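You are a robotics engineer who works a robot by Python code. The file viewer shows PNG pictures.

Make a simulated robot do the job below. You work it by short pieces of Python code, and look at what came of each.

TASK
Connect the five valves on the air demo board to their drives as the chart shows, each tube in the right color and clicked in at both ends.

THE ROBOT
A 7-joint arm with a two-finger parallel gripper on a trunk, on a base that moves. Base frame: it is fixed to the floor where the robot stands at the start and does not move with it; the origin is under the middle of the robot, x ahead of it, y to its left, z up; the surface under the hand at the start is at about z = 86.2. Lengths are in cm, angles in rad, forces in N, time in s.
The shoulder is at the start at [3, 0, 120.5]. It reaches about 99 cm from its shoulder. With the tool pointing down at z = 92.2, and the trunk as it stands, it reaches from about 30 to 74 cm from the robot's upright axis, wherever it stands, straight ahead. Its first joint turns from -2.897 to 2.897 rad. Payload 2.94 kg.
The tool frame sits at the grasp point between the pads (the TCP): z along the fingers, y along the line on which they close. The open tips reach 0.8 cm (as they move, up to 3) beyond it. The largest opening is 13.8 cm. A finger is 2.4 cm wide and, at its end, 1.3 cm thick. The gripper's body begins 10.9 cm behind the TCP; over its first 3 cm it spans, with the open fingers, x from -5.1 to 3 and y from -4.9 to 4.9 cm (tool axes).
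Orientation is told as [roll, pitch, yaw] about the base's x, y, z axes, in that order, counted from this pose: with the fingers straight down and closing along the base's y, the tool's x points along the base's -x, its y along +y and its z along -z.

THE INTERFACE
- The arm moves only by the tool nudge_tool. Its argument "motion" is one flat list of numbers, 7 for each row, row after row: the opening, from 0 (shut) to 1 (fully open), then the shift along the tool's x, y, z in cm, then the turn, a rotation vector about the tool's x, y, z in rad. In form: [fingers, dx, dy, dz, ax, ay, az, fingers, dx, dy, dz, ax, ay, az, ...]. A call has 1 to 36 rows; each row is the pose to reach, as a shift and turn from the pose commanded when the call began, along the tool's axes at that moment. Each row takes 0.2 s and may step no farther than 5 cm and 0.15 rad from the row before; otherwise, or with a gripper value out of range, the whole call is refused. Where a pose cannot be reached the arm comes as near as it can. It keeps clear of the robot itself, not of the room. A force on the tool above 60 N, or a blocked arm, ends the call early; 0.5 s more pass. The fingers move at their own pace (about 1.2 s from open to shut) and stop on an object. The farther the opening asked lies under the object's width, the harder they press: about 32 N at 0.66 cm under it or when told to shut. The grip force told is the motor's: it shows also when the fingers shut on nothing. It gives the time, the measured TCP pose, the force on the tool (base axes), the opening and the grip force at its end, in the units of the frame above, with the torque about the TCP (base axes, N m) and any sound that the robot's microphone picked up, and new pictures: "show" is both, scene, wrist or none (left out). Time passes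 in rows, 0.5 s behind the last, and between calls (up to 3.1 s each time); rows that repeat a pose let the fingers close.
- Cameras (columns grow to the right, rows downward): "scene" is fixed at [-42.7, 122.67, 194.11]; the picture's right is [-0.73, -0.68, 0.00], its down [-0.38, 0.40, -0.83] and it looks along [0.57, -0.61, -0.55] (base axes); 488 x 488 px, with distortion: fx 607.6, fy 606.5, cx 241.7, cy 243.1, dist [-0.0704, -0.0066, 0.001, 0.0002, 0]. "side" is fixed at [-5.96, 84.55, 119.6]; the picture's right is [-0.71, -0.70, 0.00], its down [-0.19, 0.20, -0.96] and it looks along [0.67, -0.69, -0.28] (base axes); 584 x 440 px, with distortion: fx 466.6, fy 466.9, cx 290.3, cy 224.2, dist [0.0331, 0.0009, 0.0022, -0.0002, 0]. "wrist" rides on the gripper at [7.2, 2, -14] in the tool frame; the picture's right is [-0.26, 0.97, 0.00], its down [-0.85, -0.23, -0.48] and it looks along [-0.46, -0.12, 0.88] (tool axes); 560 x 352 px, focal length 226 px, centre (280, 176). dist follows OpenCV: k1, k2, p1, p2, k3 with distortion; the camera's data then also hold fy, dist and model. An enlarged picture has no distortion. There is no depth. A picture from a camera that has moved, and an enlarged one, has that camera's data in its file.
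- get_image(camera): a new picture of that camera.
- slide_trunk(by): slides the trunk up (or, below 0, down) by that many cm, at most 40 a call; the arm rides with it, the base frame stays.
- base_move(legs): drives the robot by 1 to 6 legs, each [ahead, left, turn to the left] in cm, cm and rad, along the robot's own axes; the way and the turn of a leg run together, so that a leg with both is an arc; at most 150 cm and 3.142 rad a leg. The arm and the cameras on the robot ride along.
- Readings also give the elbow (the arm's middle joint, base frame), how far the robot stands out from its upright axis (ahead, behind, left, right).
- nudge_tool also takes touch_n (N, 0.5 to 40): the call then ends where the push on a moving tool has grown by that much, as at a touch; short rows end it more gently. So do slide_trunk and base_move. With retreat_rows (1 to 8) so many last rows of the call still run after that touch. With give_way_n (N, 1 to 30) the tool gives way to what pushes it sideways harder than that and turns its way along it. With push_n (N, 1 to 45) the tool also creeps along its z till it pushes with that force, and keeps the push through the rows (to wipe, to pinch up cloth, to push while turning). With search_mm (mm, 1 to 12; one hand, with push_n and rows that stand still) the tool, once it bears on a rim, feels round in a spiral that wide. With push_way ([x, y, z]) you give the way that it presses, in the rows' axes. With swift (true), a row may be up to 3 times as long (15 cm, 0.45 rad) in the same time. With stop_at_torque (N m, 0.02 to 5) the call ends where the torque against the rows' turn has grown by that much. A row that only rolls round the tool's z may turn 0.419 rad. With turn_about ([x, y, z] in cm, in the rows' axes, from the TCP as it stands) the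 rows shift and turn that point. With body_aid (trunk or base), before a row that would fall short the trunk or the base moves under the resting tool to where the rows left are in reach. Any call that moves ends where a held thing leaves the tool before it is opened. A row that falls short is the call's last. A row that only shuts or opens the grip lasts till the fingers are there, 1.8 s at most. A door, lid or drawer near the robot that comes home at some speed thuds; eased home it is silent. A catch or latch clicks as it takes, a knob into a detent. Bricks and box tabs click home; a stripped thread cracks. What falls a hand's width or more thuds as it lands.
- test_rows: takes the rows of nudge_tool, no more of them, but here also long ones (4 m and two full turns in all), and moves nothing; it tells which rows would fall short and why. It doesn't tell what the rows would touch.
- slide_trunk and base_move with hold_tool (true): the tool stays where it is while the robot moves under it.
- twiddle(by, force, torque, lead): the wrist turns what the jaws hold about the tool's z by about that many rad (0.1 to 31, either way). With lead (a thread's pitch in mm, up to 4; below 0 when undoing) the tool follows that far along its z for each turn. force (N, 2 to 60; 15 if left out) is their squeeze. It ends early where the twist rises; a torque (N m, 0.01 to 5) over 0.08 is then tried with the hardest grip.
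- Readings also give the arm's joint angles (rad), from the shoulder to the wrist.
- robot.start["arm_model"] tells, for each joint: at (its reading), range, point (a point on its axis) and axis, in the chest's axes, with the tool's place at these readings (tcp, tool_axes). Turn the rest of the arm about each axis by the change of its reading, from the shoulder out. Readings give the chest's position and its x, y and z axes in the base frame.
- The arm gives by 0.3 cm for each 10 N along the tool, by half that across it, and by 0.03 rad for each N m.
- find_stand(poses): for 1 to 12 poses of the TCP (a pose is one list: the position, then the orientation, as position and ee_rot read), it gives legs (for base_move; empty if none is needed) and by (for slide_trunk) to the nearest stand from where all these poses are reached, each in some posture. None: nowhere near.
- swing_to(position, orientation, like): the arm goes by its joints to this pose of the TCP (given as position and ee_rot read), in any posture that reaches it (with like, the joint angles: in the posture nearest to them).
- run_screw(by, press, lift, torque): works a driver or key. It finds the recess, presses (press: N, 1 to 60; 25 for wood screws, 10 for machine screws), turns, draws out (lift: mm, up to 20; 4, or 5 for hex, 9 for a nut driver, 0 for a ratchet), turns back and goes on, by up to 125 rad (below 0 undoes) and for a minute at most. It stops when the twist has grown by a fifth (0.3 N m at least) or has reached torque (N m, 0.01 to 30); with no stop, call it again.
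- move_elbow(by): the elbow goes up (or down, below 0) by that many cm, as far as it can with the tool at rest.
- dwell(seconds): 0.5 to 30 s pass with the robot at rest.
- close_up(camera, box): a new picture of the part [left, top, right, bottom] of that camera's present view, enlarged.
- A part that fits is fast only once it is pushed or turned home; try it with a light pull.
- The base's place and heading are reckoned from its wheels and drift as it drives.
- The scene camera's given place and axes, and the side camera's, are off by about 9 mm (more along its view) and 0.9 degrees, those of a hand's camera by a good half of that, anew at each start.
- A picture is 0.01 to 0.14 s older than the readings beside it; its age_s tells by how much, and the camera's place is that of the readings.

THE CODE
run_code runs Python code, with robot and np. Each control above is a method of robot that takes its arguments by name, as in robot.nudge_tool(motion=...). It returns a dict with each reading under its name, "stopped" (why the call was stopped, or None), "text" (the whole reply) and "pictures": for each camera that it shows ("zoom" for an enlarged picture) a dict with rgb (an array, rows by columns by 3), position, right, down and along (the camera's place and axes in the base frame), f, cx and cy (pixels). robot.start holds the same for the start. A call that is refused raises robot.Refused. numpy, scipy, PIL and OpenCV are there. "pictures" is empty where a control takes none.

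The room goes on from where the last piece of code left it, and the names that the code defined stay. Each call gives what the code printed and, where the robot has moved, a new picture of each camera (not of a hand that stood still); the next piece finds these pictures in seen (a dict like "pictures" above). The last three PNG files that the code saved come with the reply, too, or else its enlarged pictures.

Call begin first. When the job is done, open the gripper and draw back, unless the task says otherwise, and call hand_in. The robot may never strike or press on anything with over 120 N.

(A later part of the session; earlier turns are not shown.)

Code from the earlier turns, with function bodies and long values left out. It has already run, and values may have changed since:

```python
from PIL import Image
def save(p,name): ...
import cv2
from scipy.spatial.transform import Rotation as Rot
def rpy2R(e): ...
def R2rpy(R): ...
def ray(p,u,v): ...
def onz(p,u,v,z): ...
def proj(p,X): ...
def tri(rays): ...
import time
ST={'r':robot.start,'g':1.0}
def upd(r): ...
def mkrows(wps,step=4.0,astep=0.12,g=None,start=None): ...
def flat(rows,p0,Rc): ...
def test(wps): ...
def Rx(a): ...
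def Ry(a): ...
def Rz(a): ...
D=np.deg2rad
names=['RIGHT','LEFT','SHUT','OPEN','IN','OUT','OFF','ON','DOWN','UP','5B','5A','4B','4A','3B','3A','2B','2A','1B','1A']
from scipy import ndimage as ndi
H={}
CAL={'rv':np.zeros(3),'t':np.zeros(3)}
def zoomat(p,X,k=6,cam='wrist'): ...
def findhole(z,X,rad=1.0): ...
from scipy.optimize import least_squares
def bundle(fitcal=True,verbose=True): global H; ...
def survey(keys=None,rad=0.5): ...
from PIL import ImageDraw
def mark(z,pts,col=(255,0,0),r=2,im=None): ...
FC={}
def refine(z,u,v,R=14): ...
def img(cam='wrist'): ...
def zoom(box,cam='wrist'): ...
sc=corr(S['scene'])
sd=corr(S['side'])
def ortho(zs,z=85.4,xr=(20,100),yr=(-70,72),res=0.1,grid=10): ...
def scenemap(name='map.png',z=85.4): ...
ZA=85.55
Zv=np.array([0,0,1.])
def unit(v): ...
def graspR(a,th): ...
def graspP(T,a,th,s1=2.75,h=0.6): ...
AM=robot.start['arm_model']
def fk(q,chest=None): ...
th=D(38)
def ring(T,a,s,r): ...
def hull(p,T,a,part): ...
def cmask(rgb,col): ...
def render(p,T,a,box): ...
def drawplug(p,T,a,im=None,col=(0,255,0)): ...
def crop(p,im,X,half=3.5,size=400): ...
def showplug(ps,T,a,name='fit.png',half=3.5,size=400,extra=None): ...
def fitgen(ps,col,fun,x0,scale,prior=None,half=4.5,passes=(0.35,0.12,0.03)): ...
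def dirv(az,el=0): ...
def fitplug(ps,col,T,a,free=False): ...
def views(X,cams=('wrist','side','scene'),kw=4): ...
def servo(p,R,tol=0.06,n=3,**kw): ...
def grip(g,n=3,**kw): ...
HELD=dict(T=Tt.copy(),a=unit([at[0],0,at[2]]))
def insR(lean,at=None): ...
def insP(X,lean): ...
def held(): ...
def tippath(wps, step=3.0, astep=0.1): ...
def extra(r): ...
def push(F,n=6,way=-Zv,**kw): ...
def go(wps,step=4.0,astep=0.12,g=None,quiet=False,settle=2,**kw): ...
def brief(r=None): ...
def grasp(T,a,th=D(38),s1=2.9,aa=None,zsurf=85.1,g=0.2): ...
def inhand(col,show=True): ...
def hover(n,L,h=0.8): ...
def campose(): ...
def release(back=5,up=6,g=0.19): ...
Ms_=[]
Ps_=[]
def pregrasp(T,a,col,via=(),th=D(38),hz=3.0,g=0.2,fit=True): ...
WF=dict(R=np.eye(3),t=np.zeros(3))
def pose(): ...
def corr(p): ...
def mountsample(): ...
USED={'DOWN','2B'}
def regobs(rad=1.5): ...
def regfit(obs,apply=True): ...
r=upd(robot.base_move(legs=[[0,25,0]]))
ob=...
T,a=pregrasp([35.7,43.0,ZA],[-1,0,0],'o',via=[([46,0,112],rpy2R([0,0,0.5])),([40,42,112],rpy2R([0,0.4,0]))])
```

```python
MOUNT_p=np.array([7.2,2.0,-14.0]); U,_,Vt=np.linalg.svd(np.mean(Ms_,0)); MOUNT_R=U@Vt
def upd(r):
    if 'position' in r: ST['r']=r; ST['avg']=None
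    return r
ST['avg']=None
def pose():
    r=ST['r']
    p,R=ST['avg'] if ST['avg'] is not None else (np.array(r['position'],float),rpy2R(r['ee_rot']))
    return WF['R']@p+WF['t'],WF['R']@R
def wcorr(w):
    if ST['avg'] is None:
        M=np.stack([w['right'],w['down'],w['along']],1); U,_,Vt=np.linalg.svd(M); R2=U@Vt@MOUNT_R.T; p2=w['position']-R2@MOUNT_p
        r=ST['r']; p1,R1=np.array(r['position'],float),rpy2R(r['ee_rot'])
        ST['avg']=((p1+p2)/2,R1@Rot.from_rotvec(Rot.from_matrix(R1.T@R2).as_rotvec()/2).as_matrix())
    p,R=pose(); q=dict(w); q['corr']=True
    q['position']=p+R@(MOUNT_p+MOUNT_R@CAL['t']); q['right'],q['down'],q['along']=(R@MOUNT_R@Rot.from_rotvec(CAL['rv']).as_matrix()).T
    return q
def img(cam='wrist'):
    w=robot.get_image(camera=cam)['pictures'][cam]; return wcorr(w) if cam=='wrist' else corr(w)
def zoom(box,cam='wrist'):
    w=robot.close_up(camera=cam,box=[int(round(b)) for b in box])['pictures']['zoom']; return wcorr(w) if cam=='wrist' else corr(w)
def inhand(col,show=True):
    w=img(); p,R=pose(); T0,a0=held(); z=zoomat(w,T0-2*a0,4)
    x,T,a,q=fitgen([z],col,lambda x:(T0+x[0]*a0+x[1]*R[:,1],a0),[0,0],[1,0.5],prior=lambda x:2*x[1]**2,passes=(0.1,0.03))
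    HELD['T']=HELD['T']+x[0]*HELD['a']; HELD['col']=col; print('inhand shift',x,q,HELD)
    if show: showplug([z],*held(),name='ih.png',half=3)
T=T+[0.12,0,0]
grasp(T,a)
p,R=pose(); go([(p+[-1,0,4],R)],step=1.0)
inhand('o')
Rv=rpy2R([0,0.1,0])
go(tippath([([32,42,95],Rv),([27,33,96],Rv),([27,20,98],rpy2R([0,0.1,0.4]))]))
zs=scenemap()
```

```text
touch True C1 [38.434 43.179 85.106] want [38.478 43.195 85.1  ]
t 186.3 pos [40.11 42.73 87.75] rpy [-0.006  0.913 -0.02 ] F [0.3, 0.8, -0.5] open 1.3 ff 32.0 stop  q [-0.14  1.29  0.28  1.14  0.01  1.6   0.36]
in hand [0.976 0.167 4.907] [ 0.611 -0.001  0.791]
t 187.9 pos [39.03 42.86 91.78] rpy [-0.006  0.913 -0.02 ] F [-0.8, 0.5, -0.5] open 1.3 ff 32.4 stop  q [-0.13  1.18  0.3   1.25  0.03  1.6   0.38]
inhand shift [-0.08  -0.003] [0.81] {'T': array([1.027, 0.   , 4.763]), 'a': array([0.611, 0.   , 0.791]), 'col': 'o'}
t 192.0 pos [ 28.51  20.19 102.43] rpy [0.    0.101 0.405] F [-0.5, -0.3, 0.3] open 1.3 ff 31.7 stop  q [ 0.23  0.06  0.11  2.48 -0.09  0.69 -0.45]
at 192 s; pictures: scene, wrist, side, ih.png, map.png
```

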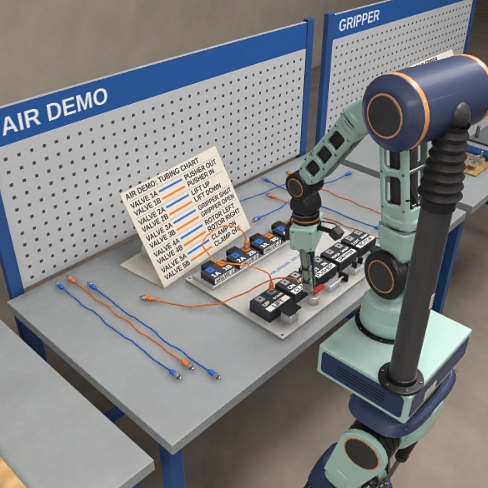

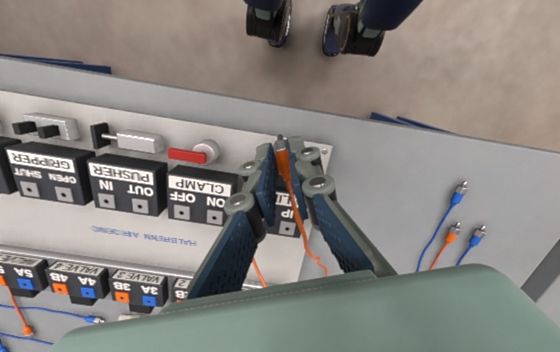

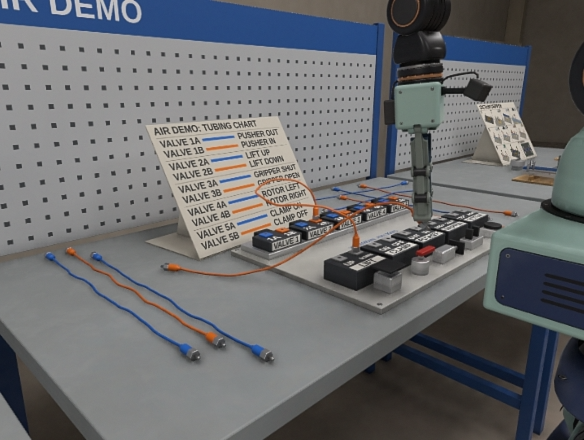

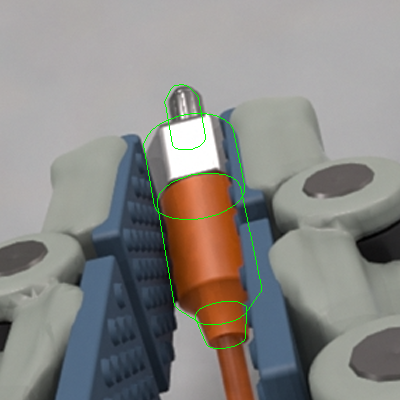

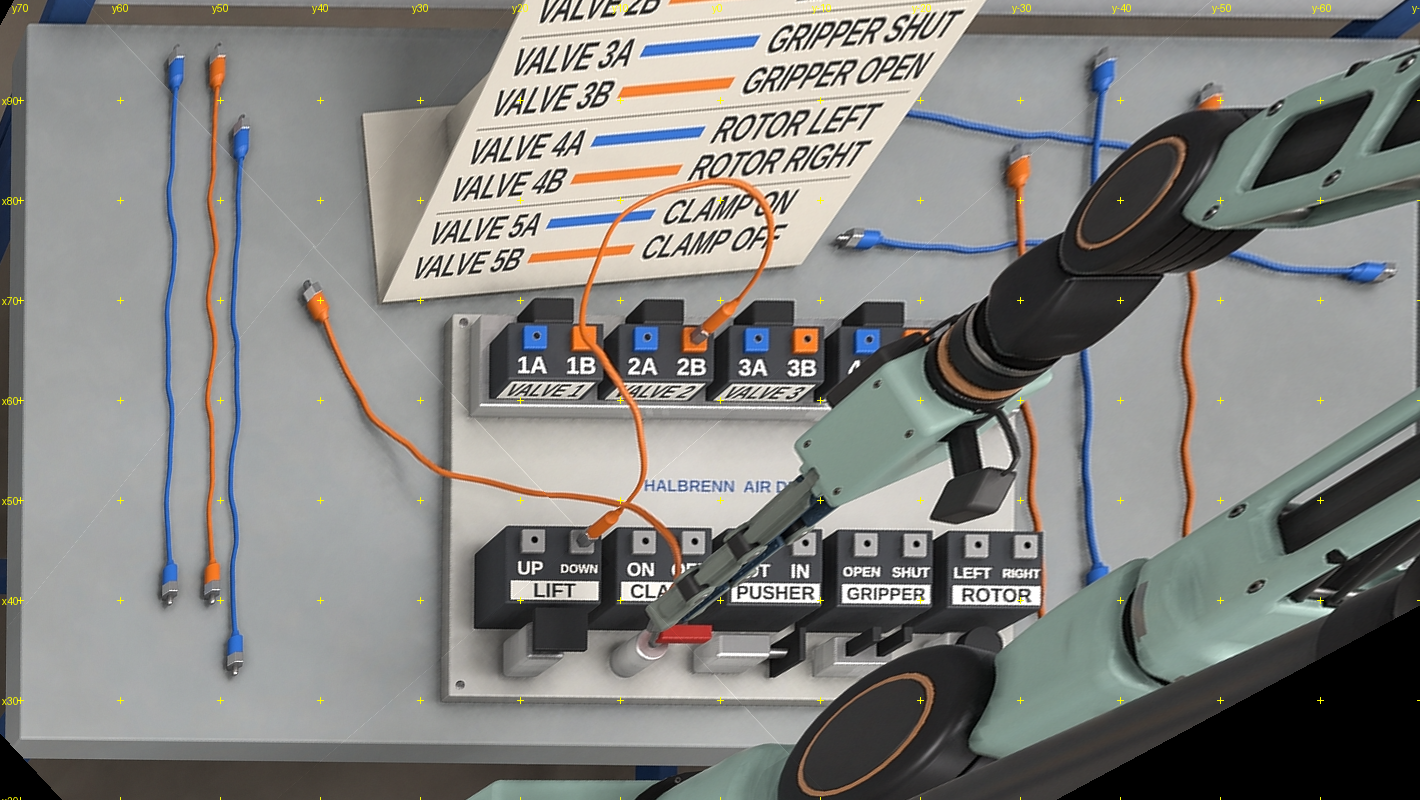

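```python
LOOPS={}
LT=47.3; NN=25
def archinit(A,B,phi):
    ch=B-A; u=unit(ch); n=np.cross(Zv,u); up=np.cos(phi)*Zv+np.sin(phi)*n
    best=None
    for hh in np.linspace(2,30,40):
        P=np.array([A,A+Zv*5,A+ch*0.05+Zv*4+up*hh*0.8,A+ch*0.5+up*hh*1.3+Zv*2,B-ch*0.05+Zv*4+up*hh*0.8,B+Zv*5,B]); t=np.linspace(0,1,100)[:,None]
        from math import comb
        C=sum(comb(6,i)*t**i*(1-t)**(6-i)*P[i] for i in range(7)); s=np.r_[0,np.cumsum(np.linalg.norm(np.diff(C,axis=0),axis=1))]
        if best is None or abs(s[-1]-LT)<best[0]: best=(abs(s[-1]-LT),C,s)
    _,C,s=best; ss=np.linspace(0,s[-1],NN); return np.stack([np.interp(ss,s,C[:,k]) for k in range(3)],1)
def fitloop(ps,col,n1,n2,init=None,phis=(-1.1,-0.7,-0.3,0.3,0.7,1.1)):
    A,B=H[n1]+[0,0,3.4],H[n2]+[0,0,3.4]
    dts=[]
    for p in ps:
        m=cmask(p['rgb'],col)>0.5; k=p['f']/np.linalg.norm((A+B)/2-p['position'])
        thick=ndi.binary_dilation(ndi.distance_transform_edt(m)>0.36*k,iterations=max(1,int(0.4*k)))
        dts.append(cv2.GaussianBlur(ndi.distance_transform_edt(~(m&~thick)).astype(np.float32),(0,0),1)/k)
    def res(x,c):
        P=np.vstack([A,x.reshape(-1,3),B]); out=[]
        for p,dt in zip(ps,dts):
            uv=proj(p,P); d=ndi.map_coordinates(dt,[uv[:,1],uv[:,0]],order=1,mode='nearest'); out.append(c*np.sqrt(np.log1p((d/c)**2))*2)
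        seg=np.diff(P,axis=0); l=np.linalg.norm(seg,axis=1); out.append((l-LT/(NN-1))*4)
        tg=np.vstack([Zv,seg/l[:,None],-Zv]); out.append(np.diff(tg,axis=0).ravel()*1.2)
        return np.concatenate(out)
    best=None
    for P0 in ([init] if init is not None else [archinit(A,B,f) for f in phis]):
        x=P0[1:-1].ravel()
        for c in ((3,0.5) if init is None else (1.0,0.4)): s=least_squares(res,x,args=(c,),max_nfev=25,diff_step=1e-3); x=s.x
        if best is None or s.cost<best[0]: best=(s.cost,np.vstack([A,x.reshape(-1,3),B]))
    print(n1,n2,'cost',round(best[0],2)); LOOPS[n1]=(n2,col,best[1]); return best[1]
def loopviews(): return [zoomat(sd,[52,2,95],2,'side'),zoomat(sc,[52,2,95],2.6,'scene')]
def showloops(ps,name='loops.png'):
    tl=[]
    for p in ps:
        im=Image.fromarray(p['rgb'])
        for n,(n2,col,P) in LOOPS.items(): mark(p,P,(0,255,0),1,im)
        tl.append(np.array(im.resize((int(im.width*480/im.height),480))))
    pl=Image.new('RGB',(560,480),'white'); d=ImageDraw.Draw(pl); f=lambda X:(280-X[1]*7,240-(X[0]-52)*7)
    for n in names: u,v=f(H[n]); d.ellipse([u-4,v-4,u+4,v+4],outline='black',fill='black' if n in USED else None); d.text((u-8,v+(-18 if n[0].isdigit() else 8)),n[:3],fill='black')
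    for n,(n2,col,P) in LOOPS.items():
        d.line([f(X) for X in P],fill='orange' if col=='o' else 'blue',width=2)
        for X in P[3:-2:3]: d.text(f(X),'%d'%X[2],fill='red' if col=='o' else 'blue')
    save(np.hstack(tl+[np.array(pl)]),name)
t0=time.time(); ps=loopviews(); P=fitloop(ps,'o','2B','DOWN'); print(time.time()-t0); showloops(ps); print(P[::2])
```

```text
2B DOWN cost 1.47
6.269792318344116
[[61.554  7.601 93.499]
 [62.567  8.808 97.051]
 [64.171 11.614 99.232]
 [65.299 15.281 99.985]
 [65.258 19.193 99.772]
 [63.929 22.866 99.532]
 [61.252 25.703 99.442]
 [57.579 26.708 98.708]
 [53.93  25.431 98.209]
 [50.405 23.717 98.398]
 [47.042 21.711 98.113]
 [44.059 19.629 96.606]
 [42.134 18.417 93.534]]
at 192 s; pictures: loops.png
```

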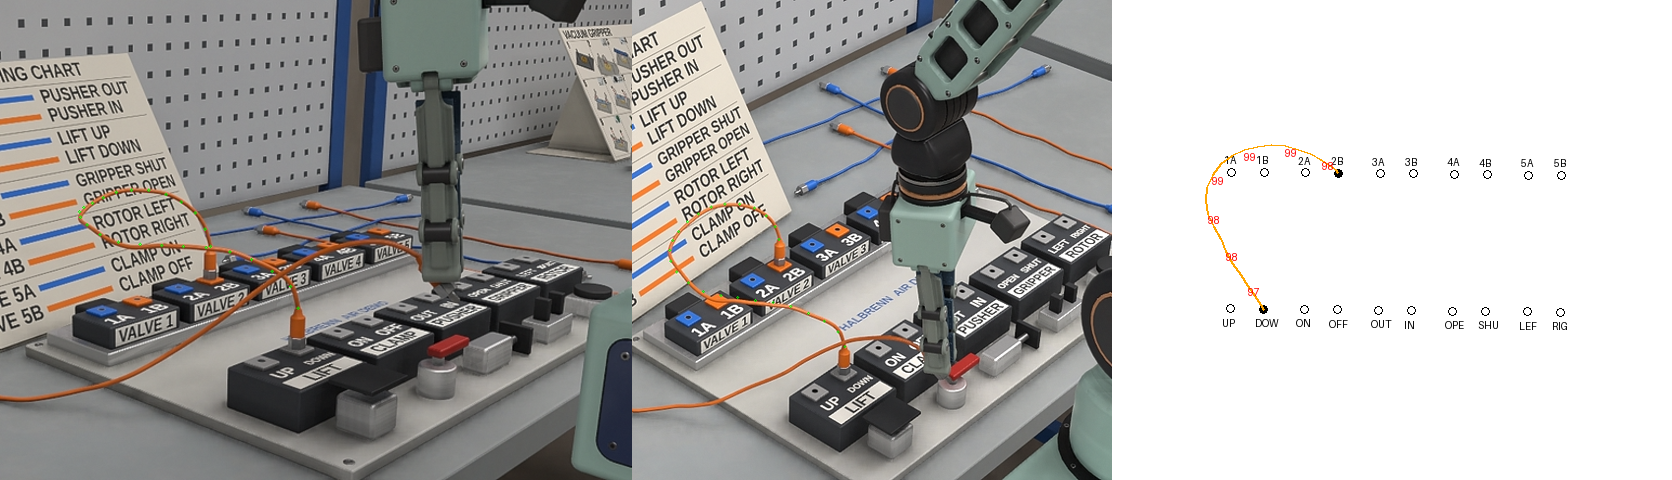

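```python
def hover(n,L,h=0.8,**kw):
    pi,Ri=insP(H[n]+[0,0,h],L); servo(pi,Ri,step=1.5,tol=0.12,n=2,settle=3,**kw)
    w=img(); T2,a2=held(); print('tip-hole',T2-H[n],a2,'F',ST['r']['contact_force']); ps=views(T2-0.5*a2,kw=6); showplug(ps,T2,a2,extra=[H[n]],half=3.2); return ps
def testpath(wp,k=3):
    idx=list(range(k-1,len(wp),max(k,int(np.ceil(len(wp)/30)))))+[len(wp)-1]
    t=robot.test_rows(motion=flat([(ST['g'],wp[i][0],wp[i][1]) for i in idx],*pose()))['text']
    if 'every row' not in t: print(t); return False
    return True
L=D(-135)
wp=tippath([([36,20,106],rpy2R([0,-0.1,0.6])),([50,15,105],rpy2R([0,-0.45,0.78])),([58,15,101],insR(L)),(H['1B']+[0,0,4],insR(L))],step=2)
if testpath(wp):
    go(wp); ps=hover('1B',L)
```

```text
t 197.8 pos [60.19 16.47 98.56] rpy [-0.001 -0.657  0.783] F [-0.4, -0.7, 0.1] open 1.3 ff 31.4 stop  q [ 0.56  0.71  0.19  1.8   0.94  0.61 -2.  ]
tip-hole [ 0.008 -0.118  0.807] [-0.001 -0.002 -1.   ] F [0.3, -0.5, -0.1]
at 199 s; pictures: scene, wrist, side, fit.png
```

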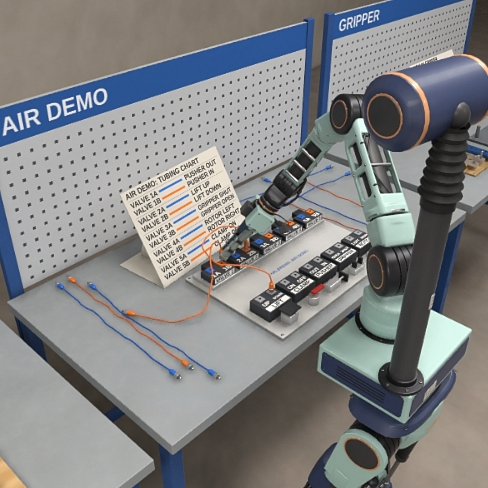

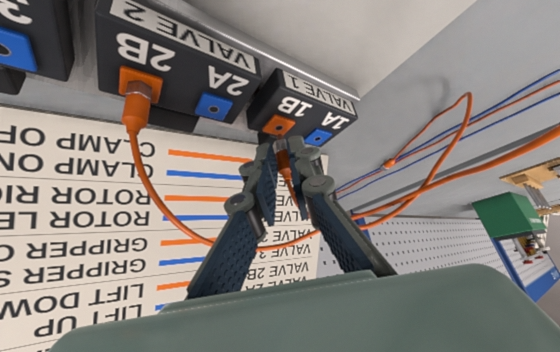

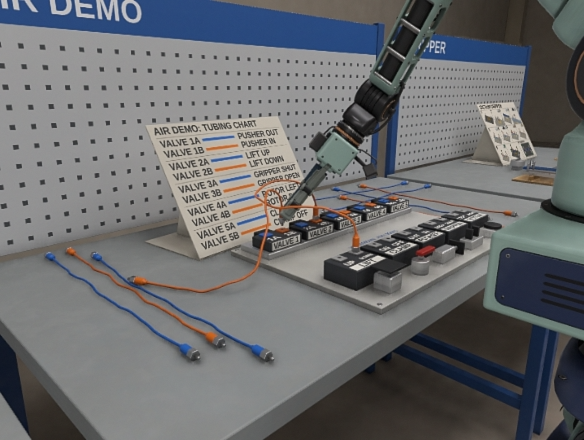

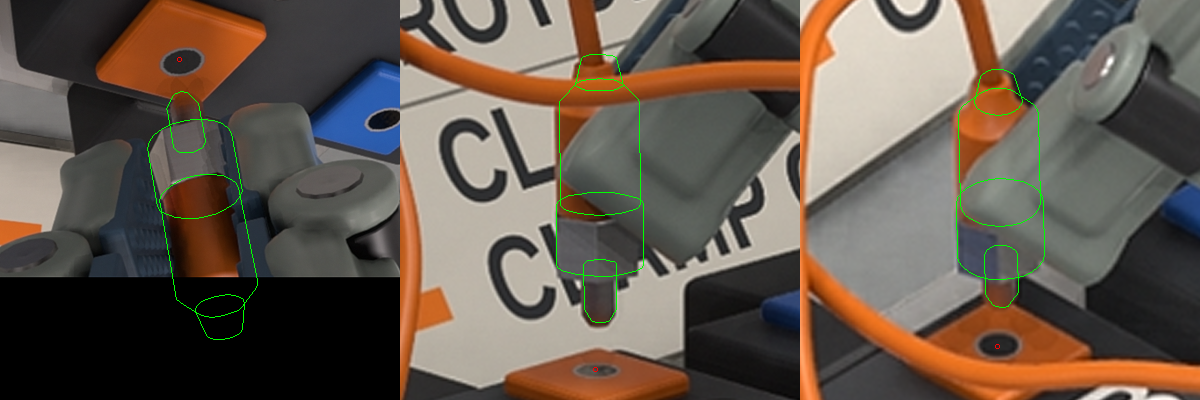

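```python
def insert(n,dxy=None):
    p,R=pose(); d=H[n]-held()[0]; h=-d[2]
    sh=np.array([d[0],d[1],0]) if dxy is None else np.array([dxy[0],dxy[1],0])
    r=go([(p+sh+[0,0,-(h-0.45)],R),(p+sh-[0,0,h+1.2],R)],step=0.12,touch_n=5,settle=0,quiet=True); e=held()[0]-H[n]; print('touch at',e,r['contact_force'])
    snap='snap' in r['text']
    if e[2]>-0.22:
        print('on the rim? searching'); r=push(17,3,search_mm=3); snap|='snap' in r['text']
    if not snap and held()[0][2]-H[n][2]<-0.25:
        r=push(17,10); snap|='snap' in r['text']
    if not snap and held()[0][2]-H[n][2]<-0.35:
        r=push(22,8); snap|='snap' in r['text']
    print('SNAP' if snap else 'NO SNAP',held()[0]-H[n])
    if snap: USED.add(n)
    else: push(2,4)
    return snap
if insert('1B'):
    if release(back=5,up=8):
        go([([52,25,114],rpy2R([0,0,0.9]))])
        zs=[zoomat(sc,X,5,'scene') for X in ([70,42,85],[52,35,85])]
        ortho(zs,85.5,(40,85),(15,60),0.07,5).save('a.png')
```

```text
touch at [-0.054  0.053 -0.217] [-0.1, 0.6, -1.5]
on the rim? searching
push 17 tip [61.72  18.124 89.145] F [-3.4, -0.5, 2.5] open 1.23 ['mean force: [-0.07, -0.69, 7.66]', 'the tool went since the first touch: [0.04, -0.17, -0.68]', 'heard: snap', 'stopped in row 3: it sank and bears again, or is held from two sides; the commanded pose is now the measured one']
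SNAP [ 0.055 -0.093 -0.95 ]
push 2 tip [61.731 18.111 89.14 ] F [-2.1, -1.0, 3.7] open 1.23 ['mean force: [-2.84, -0.18, 1.91]']
push 4 tip [61.727 18.117 89.154] F [-2.6, 0.0, -6.9] open 1.23 ['mean force: [-2.66, 0.21, -4.85]']
PULL TEST held
push 1.5 tip [61.736 18.12  89.15 ] F [-5.9, -1.2, 4.2] open 1.23 ['mean force: [-4.33, -0.1, 0.55]']
t 221.0 pos [60.33 16.34 93.37] rpy [ 0.01  -0.695  0.807] F [-0.5, 0.2, 0.2] open 2.65 ff 0.1 stop  q [ 0.65  0.86  0.28  1.76  0.97  0.56 -2.14]
t 223.5 pos [ 57.98  13.96 104.9 ] rpy [ 0.01  -0.695  0.807] F [0.7, 0.2, 0.4] open 2.65 ff 0.2 stop  q [ 0.67  0.59  0.22  1.8   0.85  0.76 -1.94]
t 225.4 pos [ 52.2   24.65 114.12] rpy [-0.002 -0.001  0.889] F [0.8, 1.0, 0.2] open 2.65 ff 0.1 stop  q [-0.03  0.36 -0.03  1.65  0.01  1.13 -0.9 ]
at 225 s; pictures: scene, wrist, side, a.png
```

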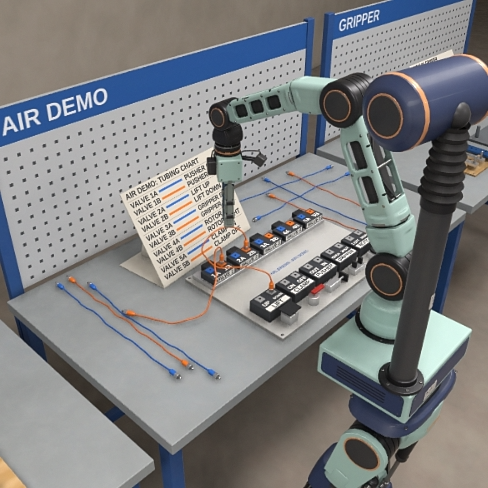

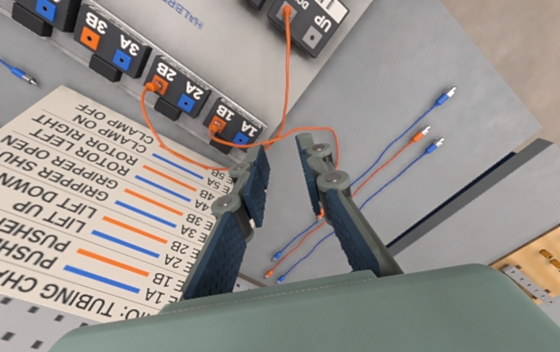

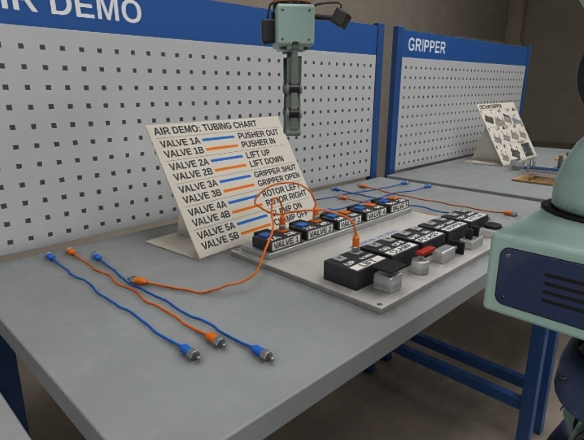

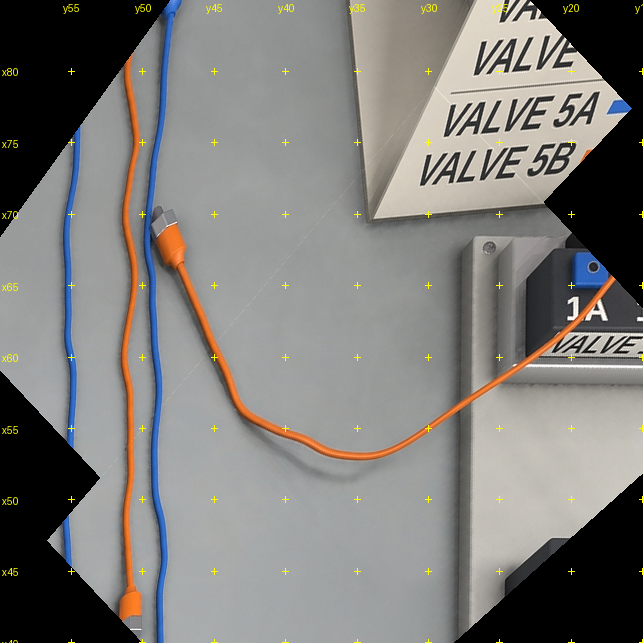

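```python
T,a=pregrasp([70.5,48.9,ZA],[0.92,0.38,0],'o',via=[([52,42,112],rpy2R([0,0.1,2.0])),([58,46,104],rpy2R([0,0.5,3.1]))])
```

```text
t 232.3 pos [66.09 46.99 90.66] rpy [-0.01   0.905 -2.754] F [0.1, -0.4, 0.3] open 2.73 ff 0.1 stop  q [-0.98  1.2  -0.85  1.87 -0.47 -0.79 -2.05]
plug [70.432 49.141 85.55 ] [0.925 0.381 0.   ] q [0.99]
at 232 s; pictures: scene, wrist, side, fit.png
```

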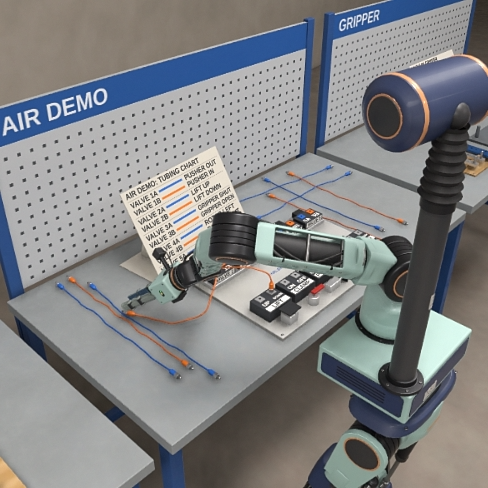

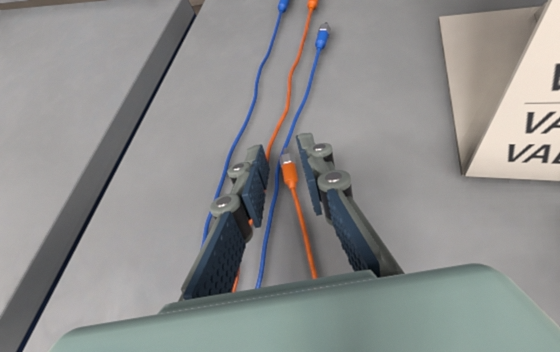

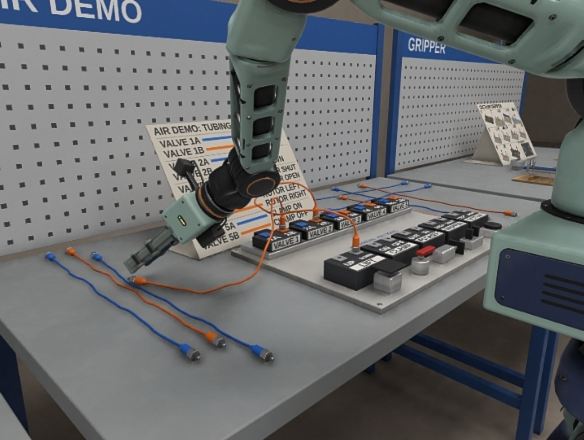

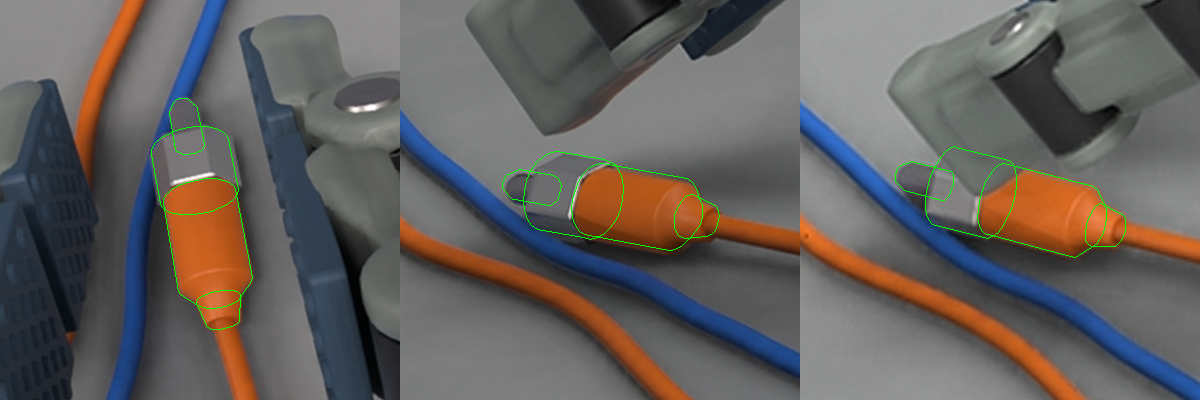

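```python
def testw(wps,step=12,astep=0.5):
    rows=mkrows(wps,step,astep)
    if len(rows)>36: print('too many',len(rows)); return
    # unwrap: rotation vectors are relative to the start pose
    t=robot.test_rows(motion=flat(rows,*pose()))['text']; print(len(rows),t[:330]); return 'every row' in t
pg,Rg=graspP(T,a,th,2.9,h=0.45)
L=D(180)
pin,Rin=insP(H['IN']+[0,0,1],L)
ccw=[([58,45,100],rpy2R([0,0.5,3.8])),([45,35,108],rpy2R([0,0.0,4.7])),([40,15,108],rpy2R([0,-0.3,5.6])),(pin,Rin)]
cw=[([58,45,100],rpy2R([0,0.5,3.0])),([45,35,108],rpy2R([0,0.0,2.0])),([40,15,108],rpy2R([0,-0.3,1.0])),(pin,Rin)]
testw(ccw); testw(cw)
QL=np.array(AM['range'])
def ik(p,R,q0,iters=60,w=None):
    ch=WF['R']@np.array(ST['r']['chest position'])+WF['t']; q=np.array(q0,float)
    def res(x):
        pp,RR,_=fk(x); return np.r_[(pp+ch-p),30*Rot.from_matrix(R.T@RR).as_rotvec(),0.3*(x-q0)]
    s=least_squares(res,np.clip(q,QL[:,0]+1e-3,QL[:,1]-1e-3),bounds=(QL[:,0],QL[:,1]),max_nfev=iters)
    return s.x,np.linalg.norm(s.fun[:6])
rng=np.random.default_rng(0); sols=[]
for i in range(40):
    q0=np.array([rng.uniform(-1.5,1),1.1,rng.uniform(-1.2,1.2),1.8,rng.uniform(-2.8,2.8),rng.uniform(-1,1),rng.uniform(0,3)])
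    q,e=ik(pg,Rg,q0); q,e=ik(pg,Rg,q)
    if e<0.3 and q[4]+q[6]>0: sols.append(q)
ch=WF['R']@np.array(ST['r']['chest position'])+WF['t']
for q in sorted(sols,key=lambda q:q[2]): print(q.round(2),(fk(q)[2][3]+ch).round(0))
```

```text
9 would fall short: row 8, 9 (row 8: joint 5, 7 at its end (1 is at the shoulder); short by 9.0 cm and 0.367 rad; another posture of the arm reaches the last pose; with body_aid the robot looks for a place from which the rows are in reach)
11 would fall short: row 10, 11 (row 10: joint 6, 7 at its end (1 is at the shoulder); short by 3.1 cm and 2.566 rad; another posture of the arm reaches the last pose; with body_aid the robot looks for a place from which the rows are in reach)
[-1.12  1.48 -1.05  1.83  2.72  0.89  1.38] [ 21.  56. 122.]
[-1.09  1.42 -0.99  1.83  2.72  0.86  1.3 ] [ 22.  55. 124.]
[-1.07  1.39 -0.96  1.83  2.73  0.85  1.26] [ 23.  55. 125.]
[-1.    1.3  -0.86  1.83  2.74  0.8   1.11] [ 24.  53. 128.]
[-0.99  1.29 -0.84  1.83  2.74  0.8   1.09] [ 24.  53. 128.]
[-0.81  1.15 -0.61  1.83  2.79  0.71  0.79] [ 28.  48. 133.]
[-0.8   1.14 -0.59  1.83  2.8   0.71  0.76] [ 28.  48. 133.]
[-0.78  1.13 -0.57  1.83  2.81  0.7   0.74] [ 28.  47. 133.]
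[-0.72  1.1  -0.49  1.83  2.83  0.68  0.64] [ 29.  46. 134.]
[-0.67  1.07 -0.42  1.83  2.86  0.67  0.56] [ 30.  44. 135.]
[-0.66  1.07 -0.41  1.83  2.86  0.66  0.55] [ 30.  44. 135.]
[-0.66  1.07 -0.41  1.83  2.86  0.66  0.54] [ 30.  44. 135.]
[-0.66  1.07 -0.41  1.83  2.86  0.66  0.54] [ 30.  44. 135.]
[-0.66  1.07 -0.41  1.83  2.86  0.66  0.54] [ 30.  44. 135.]
[-0.21  1.02  0.14  1.83 -0.03 -0.6   3.  ] [ 34.  32. 137.]
[-0.21  1.02  0.14  1.83 -0.03 -0.6   3.  ] [ 34.  32. 137.]
[-0.19  1.02  0.15  1.83 -0.02 -0.6   2.98] [ 35.  32. 137.]
[-0.14  1.02  0.21  1.83  0.01 -0.6   2.91] [ 35.  30. 137.]
[-0.11  1.03  0.26  1.83  0.04 -0.6   2.85] [ 35.  29. 136.]
[-0.07  1.04  0.3   1.83  0.06 -0.6   2.79] [ 35.  28. 136.]
[-0.06  1.04  0.31  1.83  0.07 -0.6   2.77] [ 35.  28. 136.]
[ 0.02  1.07  0.42  1.83  0.12 -0.61  2.63] [ 36.  25. 135.]
[ 0.05  1.08  0.45  1.83  0.14 -0.61  2.58] [ 36.  25. 135.]
[ 0.15  1.13  0.58  1.83  0.21 -0.63  2.4 ] [ 37.  22. 133.]
[ 0.23  1.19  0.69  1.83  0.26 -0.65  2.25] [ 37.  19. 132.]
[ 0.27  1.22  0.74  1.83  0.29 -0.67  2.17] [ 37.  18. 131.]
[ 0.31  1.25  0.79  1.83  0.31 -0.68  2.09] [ 37.  16. 130.]
[ 0.32  1.27  0.81  1.83  0.32 -0.69  2.07] [ 37.  16. 129.]
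[ 0.33  1.27  0.82  1.83  0.32 -0.69  2.05] [ 37.  16. 129.]
[ 0.36  1.3   0.86  1.83  0.34 -0.7   1.99] [ 37.  15. 128.]
[ 0.37  1.32  0.88  1.83  0.34 -0.71  1.96] [ 37.  14. 127.]
[ 0.43  1.4   0.97  1.83  0.37 -0.75  1.82] [ 37.  12. 125.]
[ 0.43  1.4   0.97  1.83  0.38 -0.75  1.81] [ 37.  12. 125.]
at 232 s; pictures: scene, wrist, side
```

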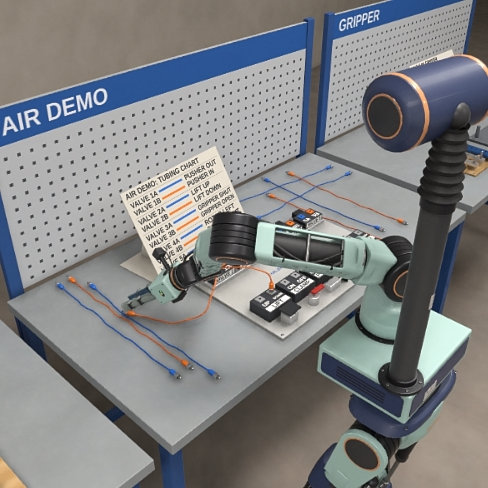

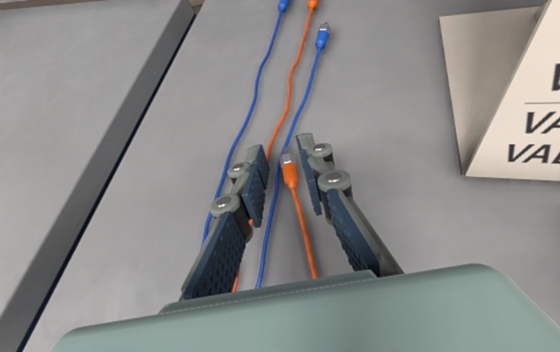

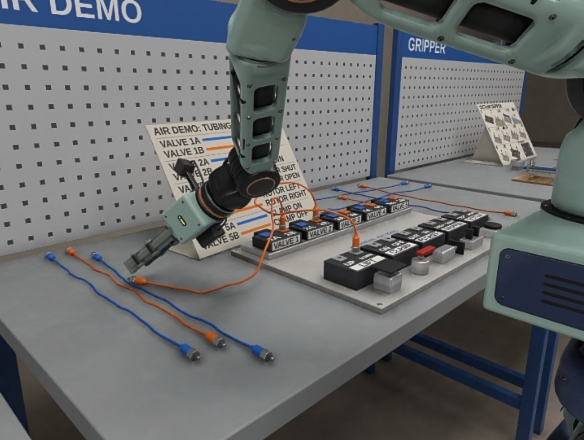

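```python
go([(pg+[-4,0,14],Rg),([55,44,112],rpy2R([0,0.1,3.3])),([52,44,113],rpy2R([0,0,1.7])),([52,44,113],rpy2R([0,0,0])),([52,44,113],rpy2R([0,0,-1.5])),([54,44,112],rpy2R([0,0.1,-2.2]))],astep=0.14)
T,a=pregrasp(T,a,'o',via=[([58,46,104],rpy2R([0,0.5,-2.5]))])
testw(ccw)
```

```text
NOTE ['out of reach, approached as far as the arm can: row 11 (row 11: joint 6, 7 at its end (1 is at the shoulder); short by 0.2 cm and 0.07 rad)']
NOTE ['out of reach, approached as far as the arm can: row 1 (row 1: joint 6, 7 at its end (1 is at the shoulder); short by 0.5 cm and 0.122 rad)']
SHORT [ 51.845  43.86  113.168] [ 54.  44. 112.]
t 241.3 pos [ 51.9   43.57 113.14] rpy [ 0.003 -0.007 -0.335] F [-0.1, 0.1, 0.4] open 2.73 ff 0.0 stop short q [-1.1   1.48 -2.01  1.52 -1.65 -2.    3.01]
would fall short: row 1, 2, 3, 4 (row 1: joint 6, 7 at its end (1 is at the shoulder); short by 11.2 cm and 2.199 rad; another posture of the arm reaches the last pose; with body_aid the robot looks for a place from which the rows are in reach)
12 would fall short: row 1, 2, 3, 4, 5, 6, 7, 8, 9 (row 1: joint 6, 7 at its end (1 is at the shoulder); short by 2.9 cm and 0.436 rad; another posture of the arm reaches the last pose; with body_aid the robot looks for a place from which the rows are in reach)
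at 241 s; pictures: scene, wrist, side
```

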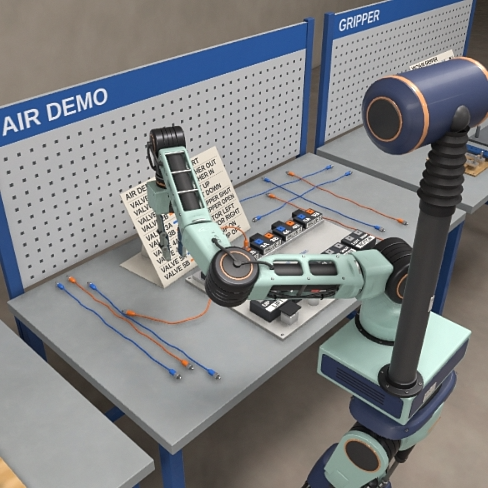

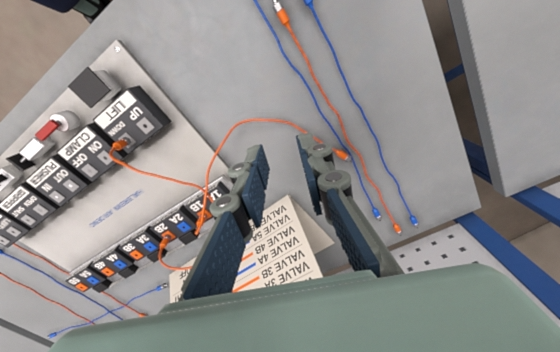

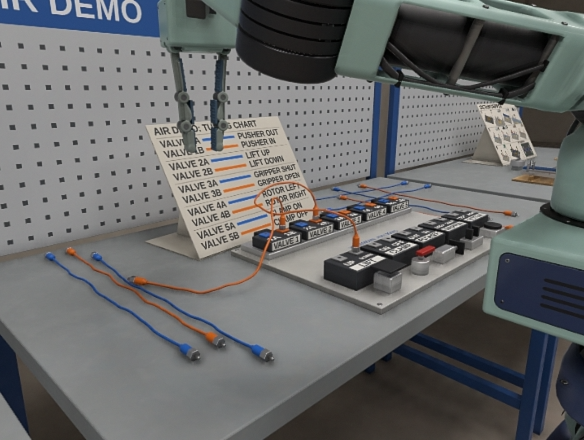

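```python
def swing(p,R,like):
    q,e=ik(np.array(p,float),R,np.array(like,float)); q,e=ik(np.array(p,float),R,q)
    q0=np.array(ST['r']['joint angles']); ch=WF['R']@np.array(ST['r']['chest position'])+WF['t']
    tr=[fk(q0+(q-q0)*s) for s in np.linspace(0,1,21)]
    print('swing to q',q.round(2),'err',round(e,2),'min z tcp',round(min(t[0][2] for t in tr)+ch[2],1),'max x',round(max(t[0][0] for t in tr)+ch[0],1),'min elbow z',round(min(t[2][3][2] for t in tr)+ch[2],1))
    r=upd(robot.swing_to(position=list(map(float,WF['R'].T@(np.array(p)-WF['t']))),orientation=list(map(float,R2rpy(WF['R'].T@R))),like=list(map(float,q))))
    print(extra(r)); upd(robot.dwell(seconds=0.5)); brief(); return r
q,e=ik(np.array([50,46,114.]),rpy2R([0,0.1,-2.2]),np.array([-0.3,0.5,0.1,1.6,0,1.0,2.6])); print(q,e)
q0=np.array(ST['r']['joint angles']); ch=WF['R']@np.array(ST['r']['chest position'])+WF['t']
for s in np.linspace(0,1,11):
    f=fk(q0+(q-q0)*s); print((f[0]+ch).round(0),(f[2][5]+ch).round(0),(f[2][3]+ch).round(0))
```

```text
[-0.307  0.365  0.113  1.637  0.012  1.056  2.605] 0.0004622848612746396
[ 52.  44. 113.] [ 52.  44. 140.] [ 22.  55. 125.]
[ 61.  43. 111.] [ 55.  38. 137.] [ 24.  53. 128.]
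[ 69.  42. 111.] [ 56.  33. 133.] [ 26.  50. 131.]
[ 76.  39. 112.] [ 57.  30. 130.] [ 27.  48. 134.]
[ 80.  36. 113.] [ 57.  29. 127.] [ 28.  45. 137.]
[ 82.  31. 114.] [ 57.  30. 126.] [ 28.  42. 140.]
[ 80.  29. 112.] [ 57.  32. 126.] [ 27.  39. 143.]
[ 76.  29. 110.] [ 56.  34. 128.] [ 26.  37. 146.]
[ 69.  33. 109.] [ 54.  37. 131.] [ 24.  34. 148.]
[ 61.  39. 110.] [ 52.  41. 136.] [ 21.  32. 151.]
[ 50.  46. 114.] [ 48.  44. 141.] [ 18.  30. 152.]
at 241 s; pictures: none, as the robot has not moved
```

```python
wps=[([46,46,116],rpy2R([0,0,0.6])),([36,48,118],rpy2R([0,0,1.2]))]
if testw(wps): go(wps)
def swingpath(p,R,like):
    q,e=ik(np.array(p,float),R,np.array(like,float)); q,e=ik(np.array(p,float),R,q); print(q,e)
    q0=np.array(ST['r']['joint angles']); ch=WF['R']@np.array(ST['r']['chest position'])+WF['t']
    for s in np.linspace(0,1,9):
        f=fk(q0+(q-q0)*s); print((f[0]+ch).round(0),(f[2][5]+ch).round(0),(f[2][3]+ch).round(0))
swingpath([36,48,120],rpy2R([0,0,-1.2]),[-0.6,0.2,0,2,0,1,1.8])
```

```text
4 every row is in reach
t 244.4 pos [ 36.16  47.74 117.82] rpy [ 0.002 -0.004  1.196] F [0.0, 0.1, -0.1] open 2.73 ff 0.0 stop  q [-1.73  0.97 -1.86  1.88 -2.22 -1.62  1.69]
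[-0.607  0.077  0.005  1.834 -0.     1.23   1.812] 5.529657519976124e-07
[ 36.  48. 118.] [ 36.  48. 145.] [  2.  54. 141.]
[ 47.  53. 115.] [ 40.  46. 140.] [  6.  52. 144.]
[ 56.  56. 116.] [ 43.  45. 137.] [  9.  49. 146.]
[ 63.  55. 118.] [ 44.  44. 135.] [ 12.  46. 148.]
[ 67.  51. 120.] [ 44.  45. 134.] [ 13.  42. 150.]
[ 66.  46. 119.] [ 44.  45. 135.] [ 14.  38. 152.]
[ 59.  43. 118.] [ 42.  46. 138.] [ 13.  34. 154.]
[ 49.  45. 117.] [ 40.  47. 143.] [ 11.  31. 155.]
[ 36.  48. 120.] [ 36.  48. 147.] [  8.  28. 156.]
at 244 s; pictures: scene, wrist, side
```

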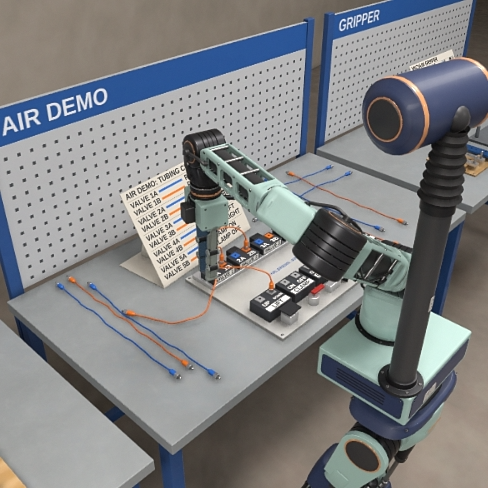

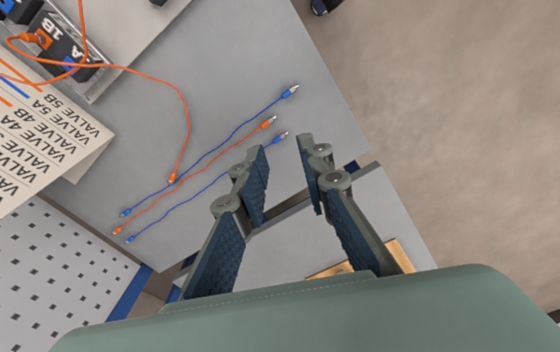

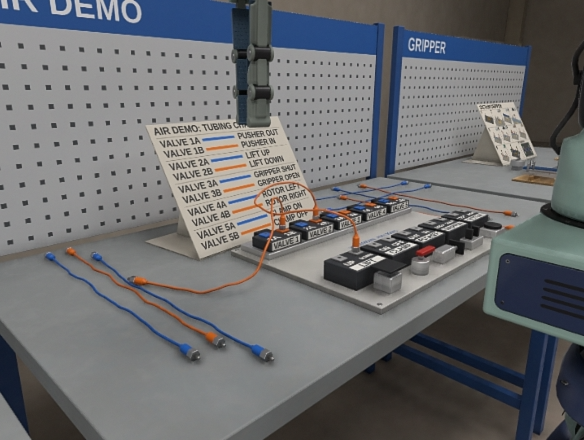

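```python
swing([36,48,120],rpy2R([0,0,-1.2]),[-0.6,0.2,0,2,0,1,1.8])
T=np.array([70.432,49.141,85.55]); a=unit([0.925,0.381,0]); pg,Rg=graspP(T,a,th,2.9,h=0.45)
swingpath(pg+[0,0,12],Rg,[0.02,0.8,0.42,1.83,0.12,-0.4,2.63])
```

```text
swing to q [-0.61  0.08  0.01  1.83 -0.    1.23  1.81] err 0.0 min z tcp 114.7 max x 66.9 min elbow z 141.2
[]
t 254.0 pos [ 36.19  47.78 120.04] rpy [ 0.001 -0.003 -1.198] F [-0.2, 0.3, 0.5] open 2.73 ff 0.0 stop  q [-0.63  0.08 -0.02  1.84 -0.    1.23  1.81]
[-0.     0.741  0.396  1.932  0.231 -0.409  2.666] 1.2242386155380936e-06
[ 36.  48. 120.] [ 36.  48. 147.] [  8.  29. 156.]
[ 40.  50. 116.] [ 38.  48. 143.] [ 11.  30. 155.]
[ 45.  52. 113.] [ 40.  48. 139.] [ 14.  31. 154.]
[ 49.  53. 110.] [ 42.  47. 135.] [ 16.  31. 153.]
[ 53.  54. 107.] [ 44.  46. 131.] [ 19.  31. 152.]
[ 57.  54. 105.] [ 45.  44. 127.] [ 22.  30. 150.]
[ 60.  52. 103.] [ 46.  43. 124.] [ 25.  29. 148.]
[ 64.  50. 101.] [ 46.  41. 120.] [ 27.  28. 147.]
[ 66.  47. 100.] [ 47.  39. 117.] [ 30.  26. 144.]
at 254 s; pictures: scene, wrist, side
```

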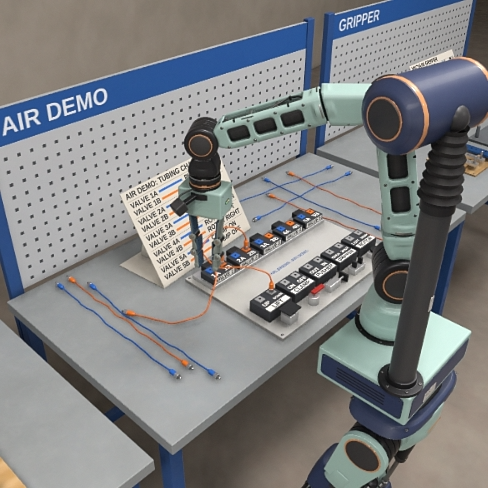

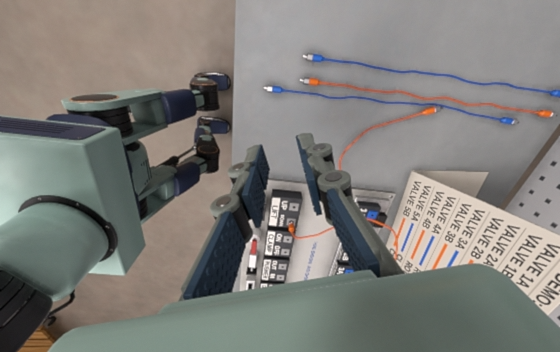

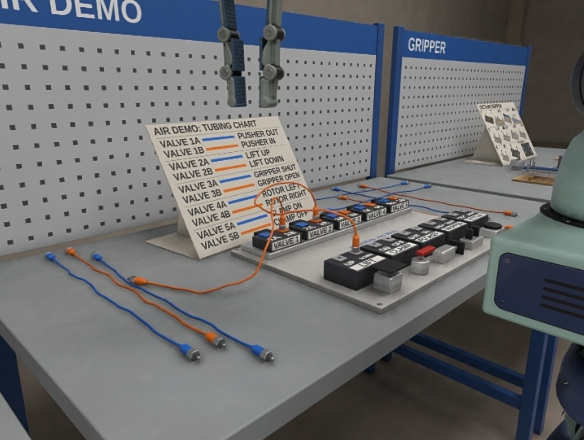

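```python
swing(pg+[0,0,12],Rg,[0.02,0.8,0.42,1.83,0.12,-0.4,2.63])
go([(pg+[0,0,3],Rg)],step=2)
def slide(T,a,col,d,back=0.6,fit=True):
    # d>0: to the plug's left (seen from above along a); fingers stay 0.55 above the table
    n=np.cross(Zv,a); pg,Rg=graspP(T,a,th,2.9,h=0.45); z=np.array([0,0,0.58])
    servo(pg+z,Rg,step=1,n=2,tol=0.12)
    s=np.sign(d)
    go([(pg+z+n*(d+s*0.7),Rg),(pg+z+n*(d+s*(0.7-back)),Rg)],step=0.4)
    T=T+n*d; ps=views(T-2*a)
    if fit: T,a=fitplug(ps[:1],col,T,a)
    showplug(ps,T,a); return T,a
T,a=slide(T,a,'o',-2.6)
```

```text
swing to q [-0.    0.74  0.4   1.93  0.23 -0.41  2.67] err 0.0 min z tcp 99.8 max x 66.3 min elbow z 144.5
[]
t 257.1 pos [66.36 47.21 99.84] rpy [-0.003  0.909 -2.753] F [0.0, -0.2, 0.3] open 2.73 ff 0.0 stop  q [ 0.01  0.75  0.41  1.93  0.24 -0.42  2.65]
t 258.6 pos [66.47 46.94 90.66] rpy [-0.002  0.91  -2.753] F [-0.1, 0.0, 0.4] open 2.73 ff 0.0 stop  q [ 0.05  0.99  0.45  1.87  0.17 -0.57  2.6 ]
t 263.1 pos [67.44 44.66 88.27] rpy [ 0.001  0.903 -2.751] F [-0.7, 0.2, 0.0] open 2.73 ff 0.0 stop  q [ 0.11  1.06  0.46  1.83  0.1  -0.56  2.59]
plug [71.594 46.304 85.55 ] [0.992 0.129 0.   ] q [0.99]
at 263 s; pictures: scene, wrist, side, fit.png
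```

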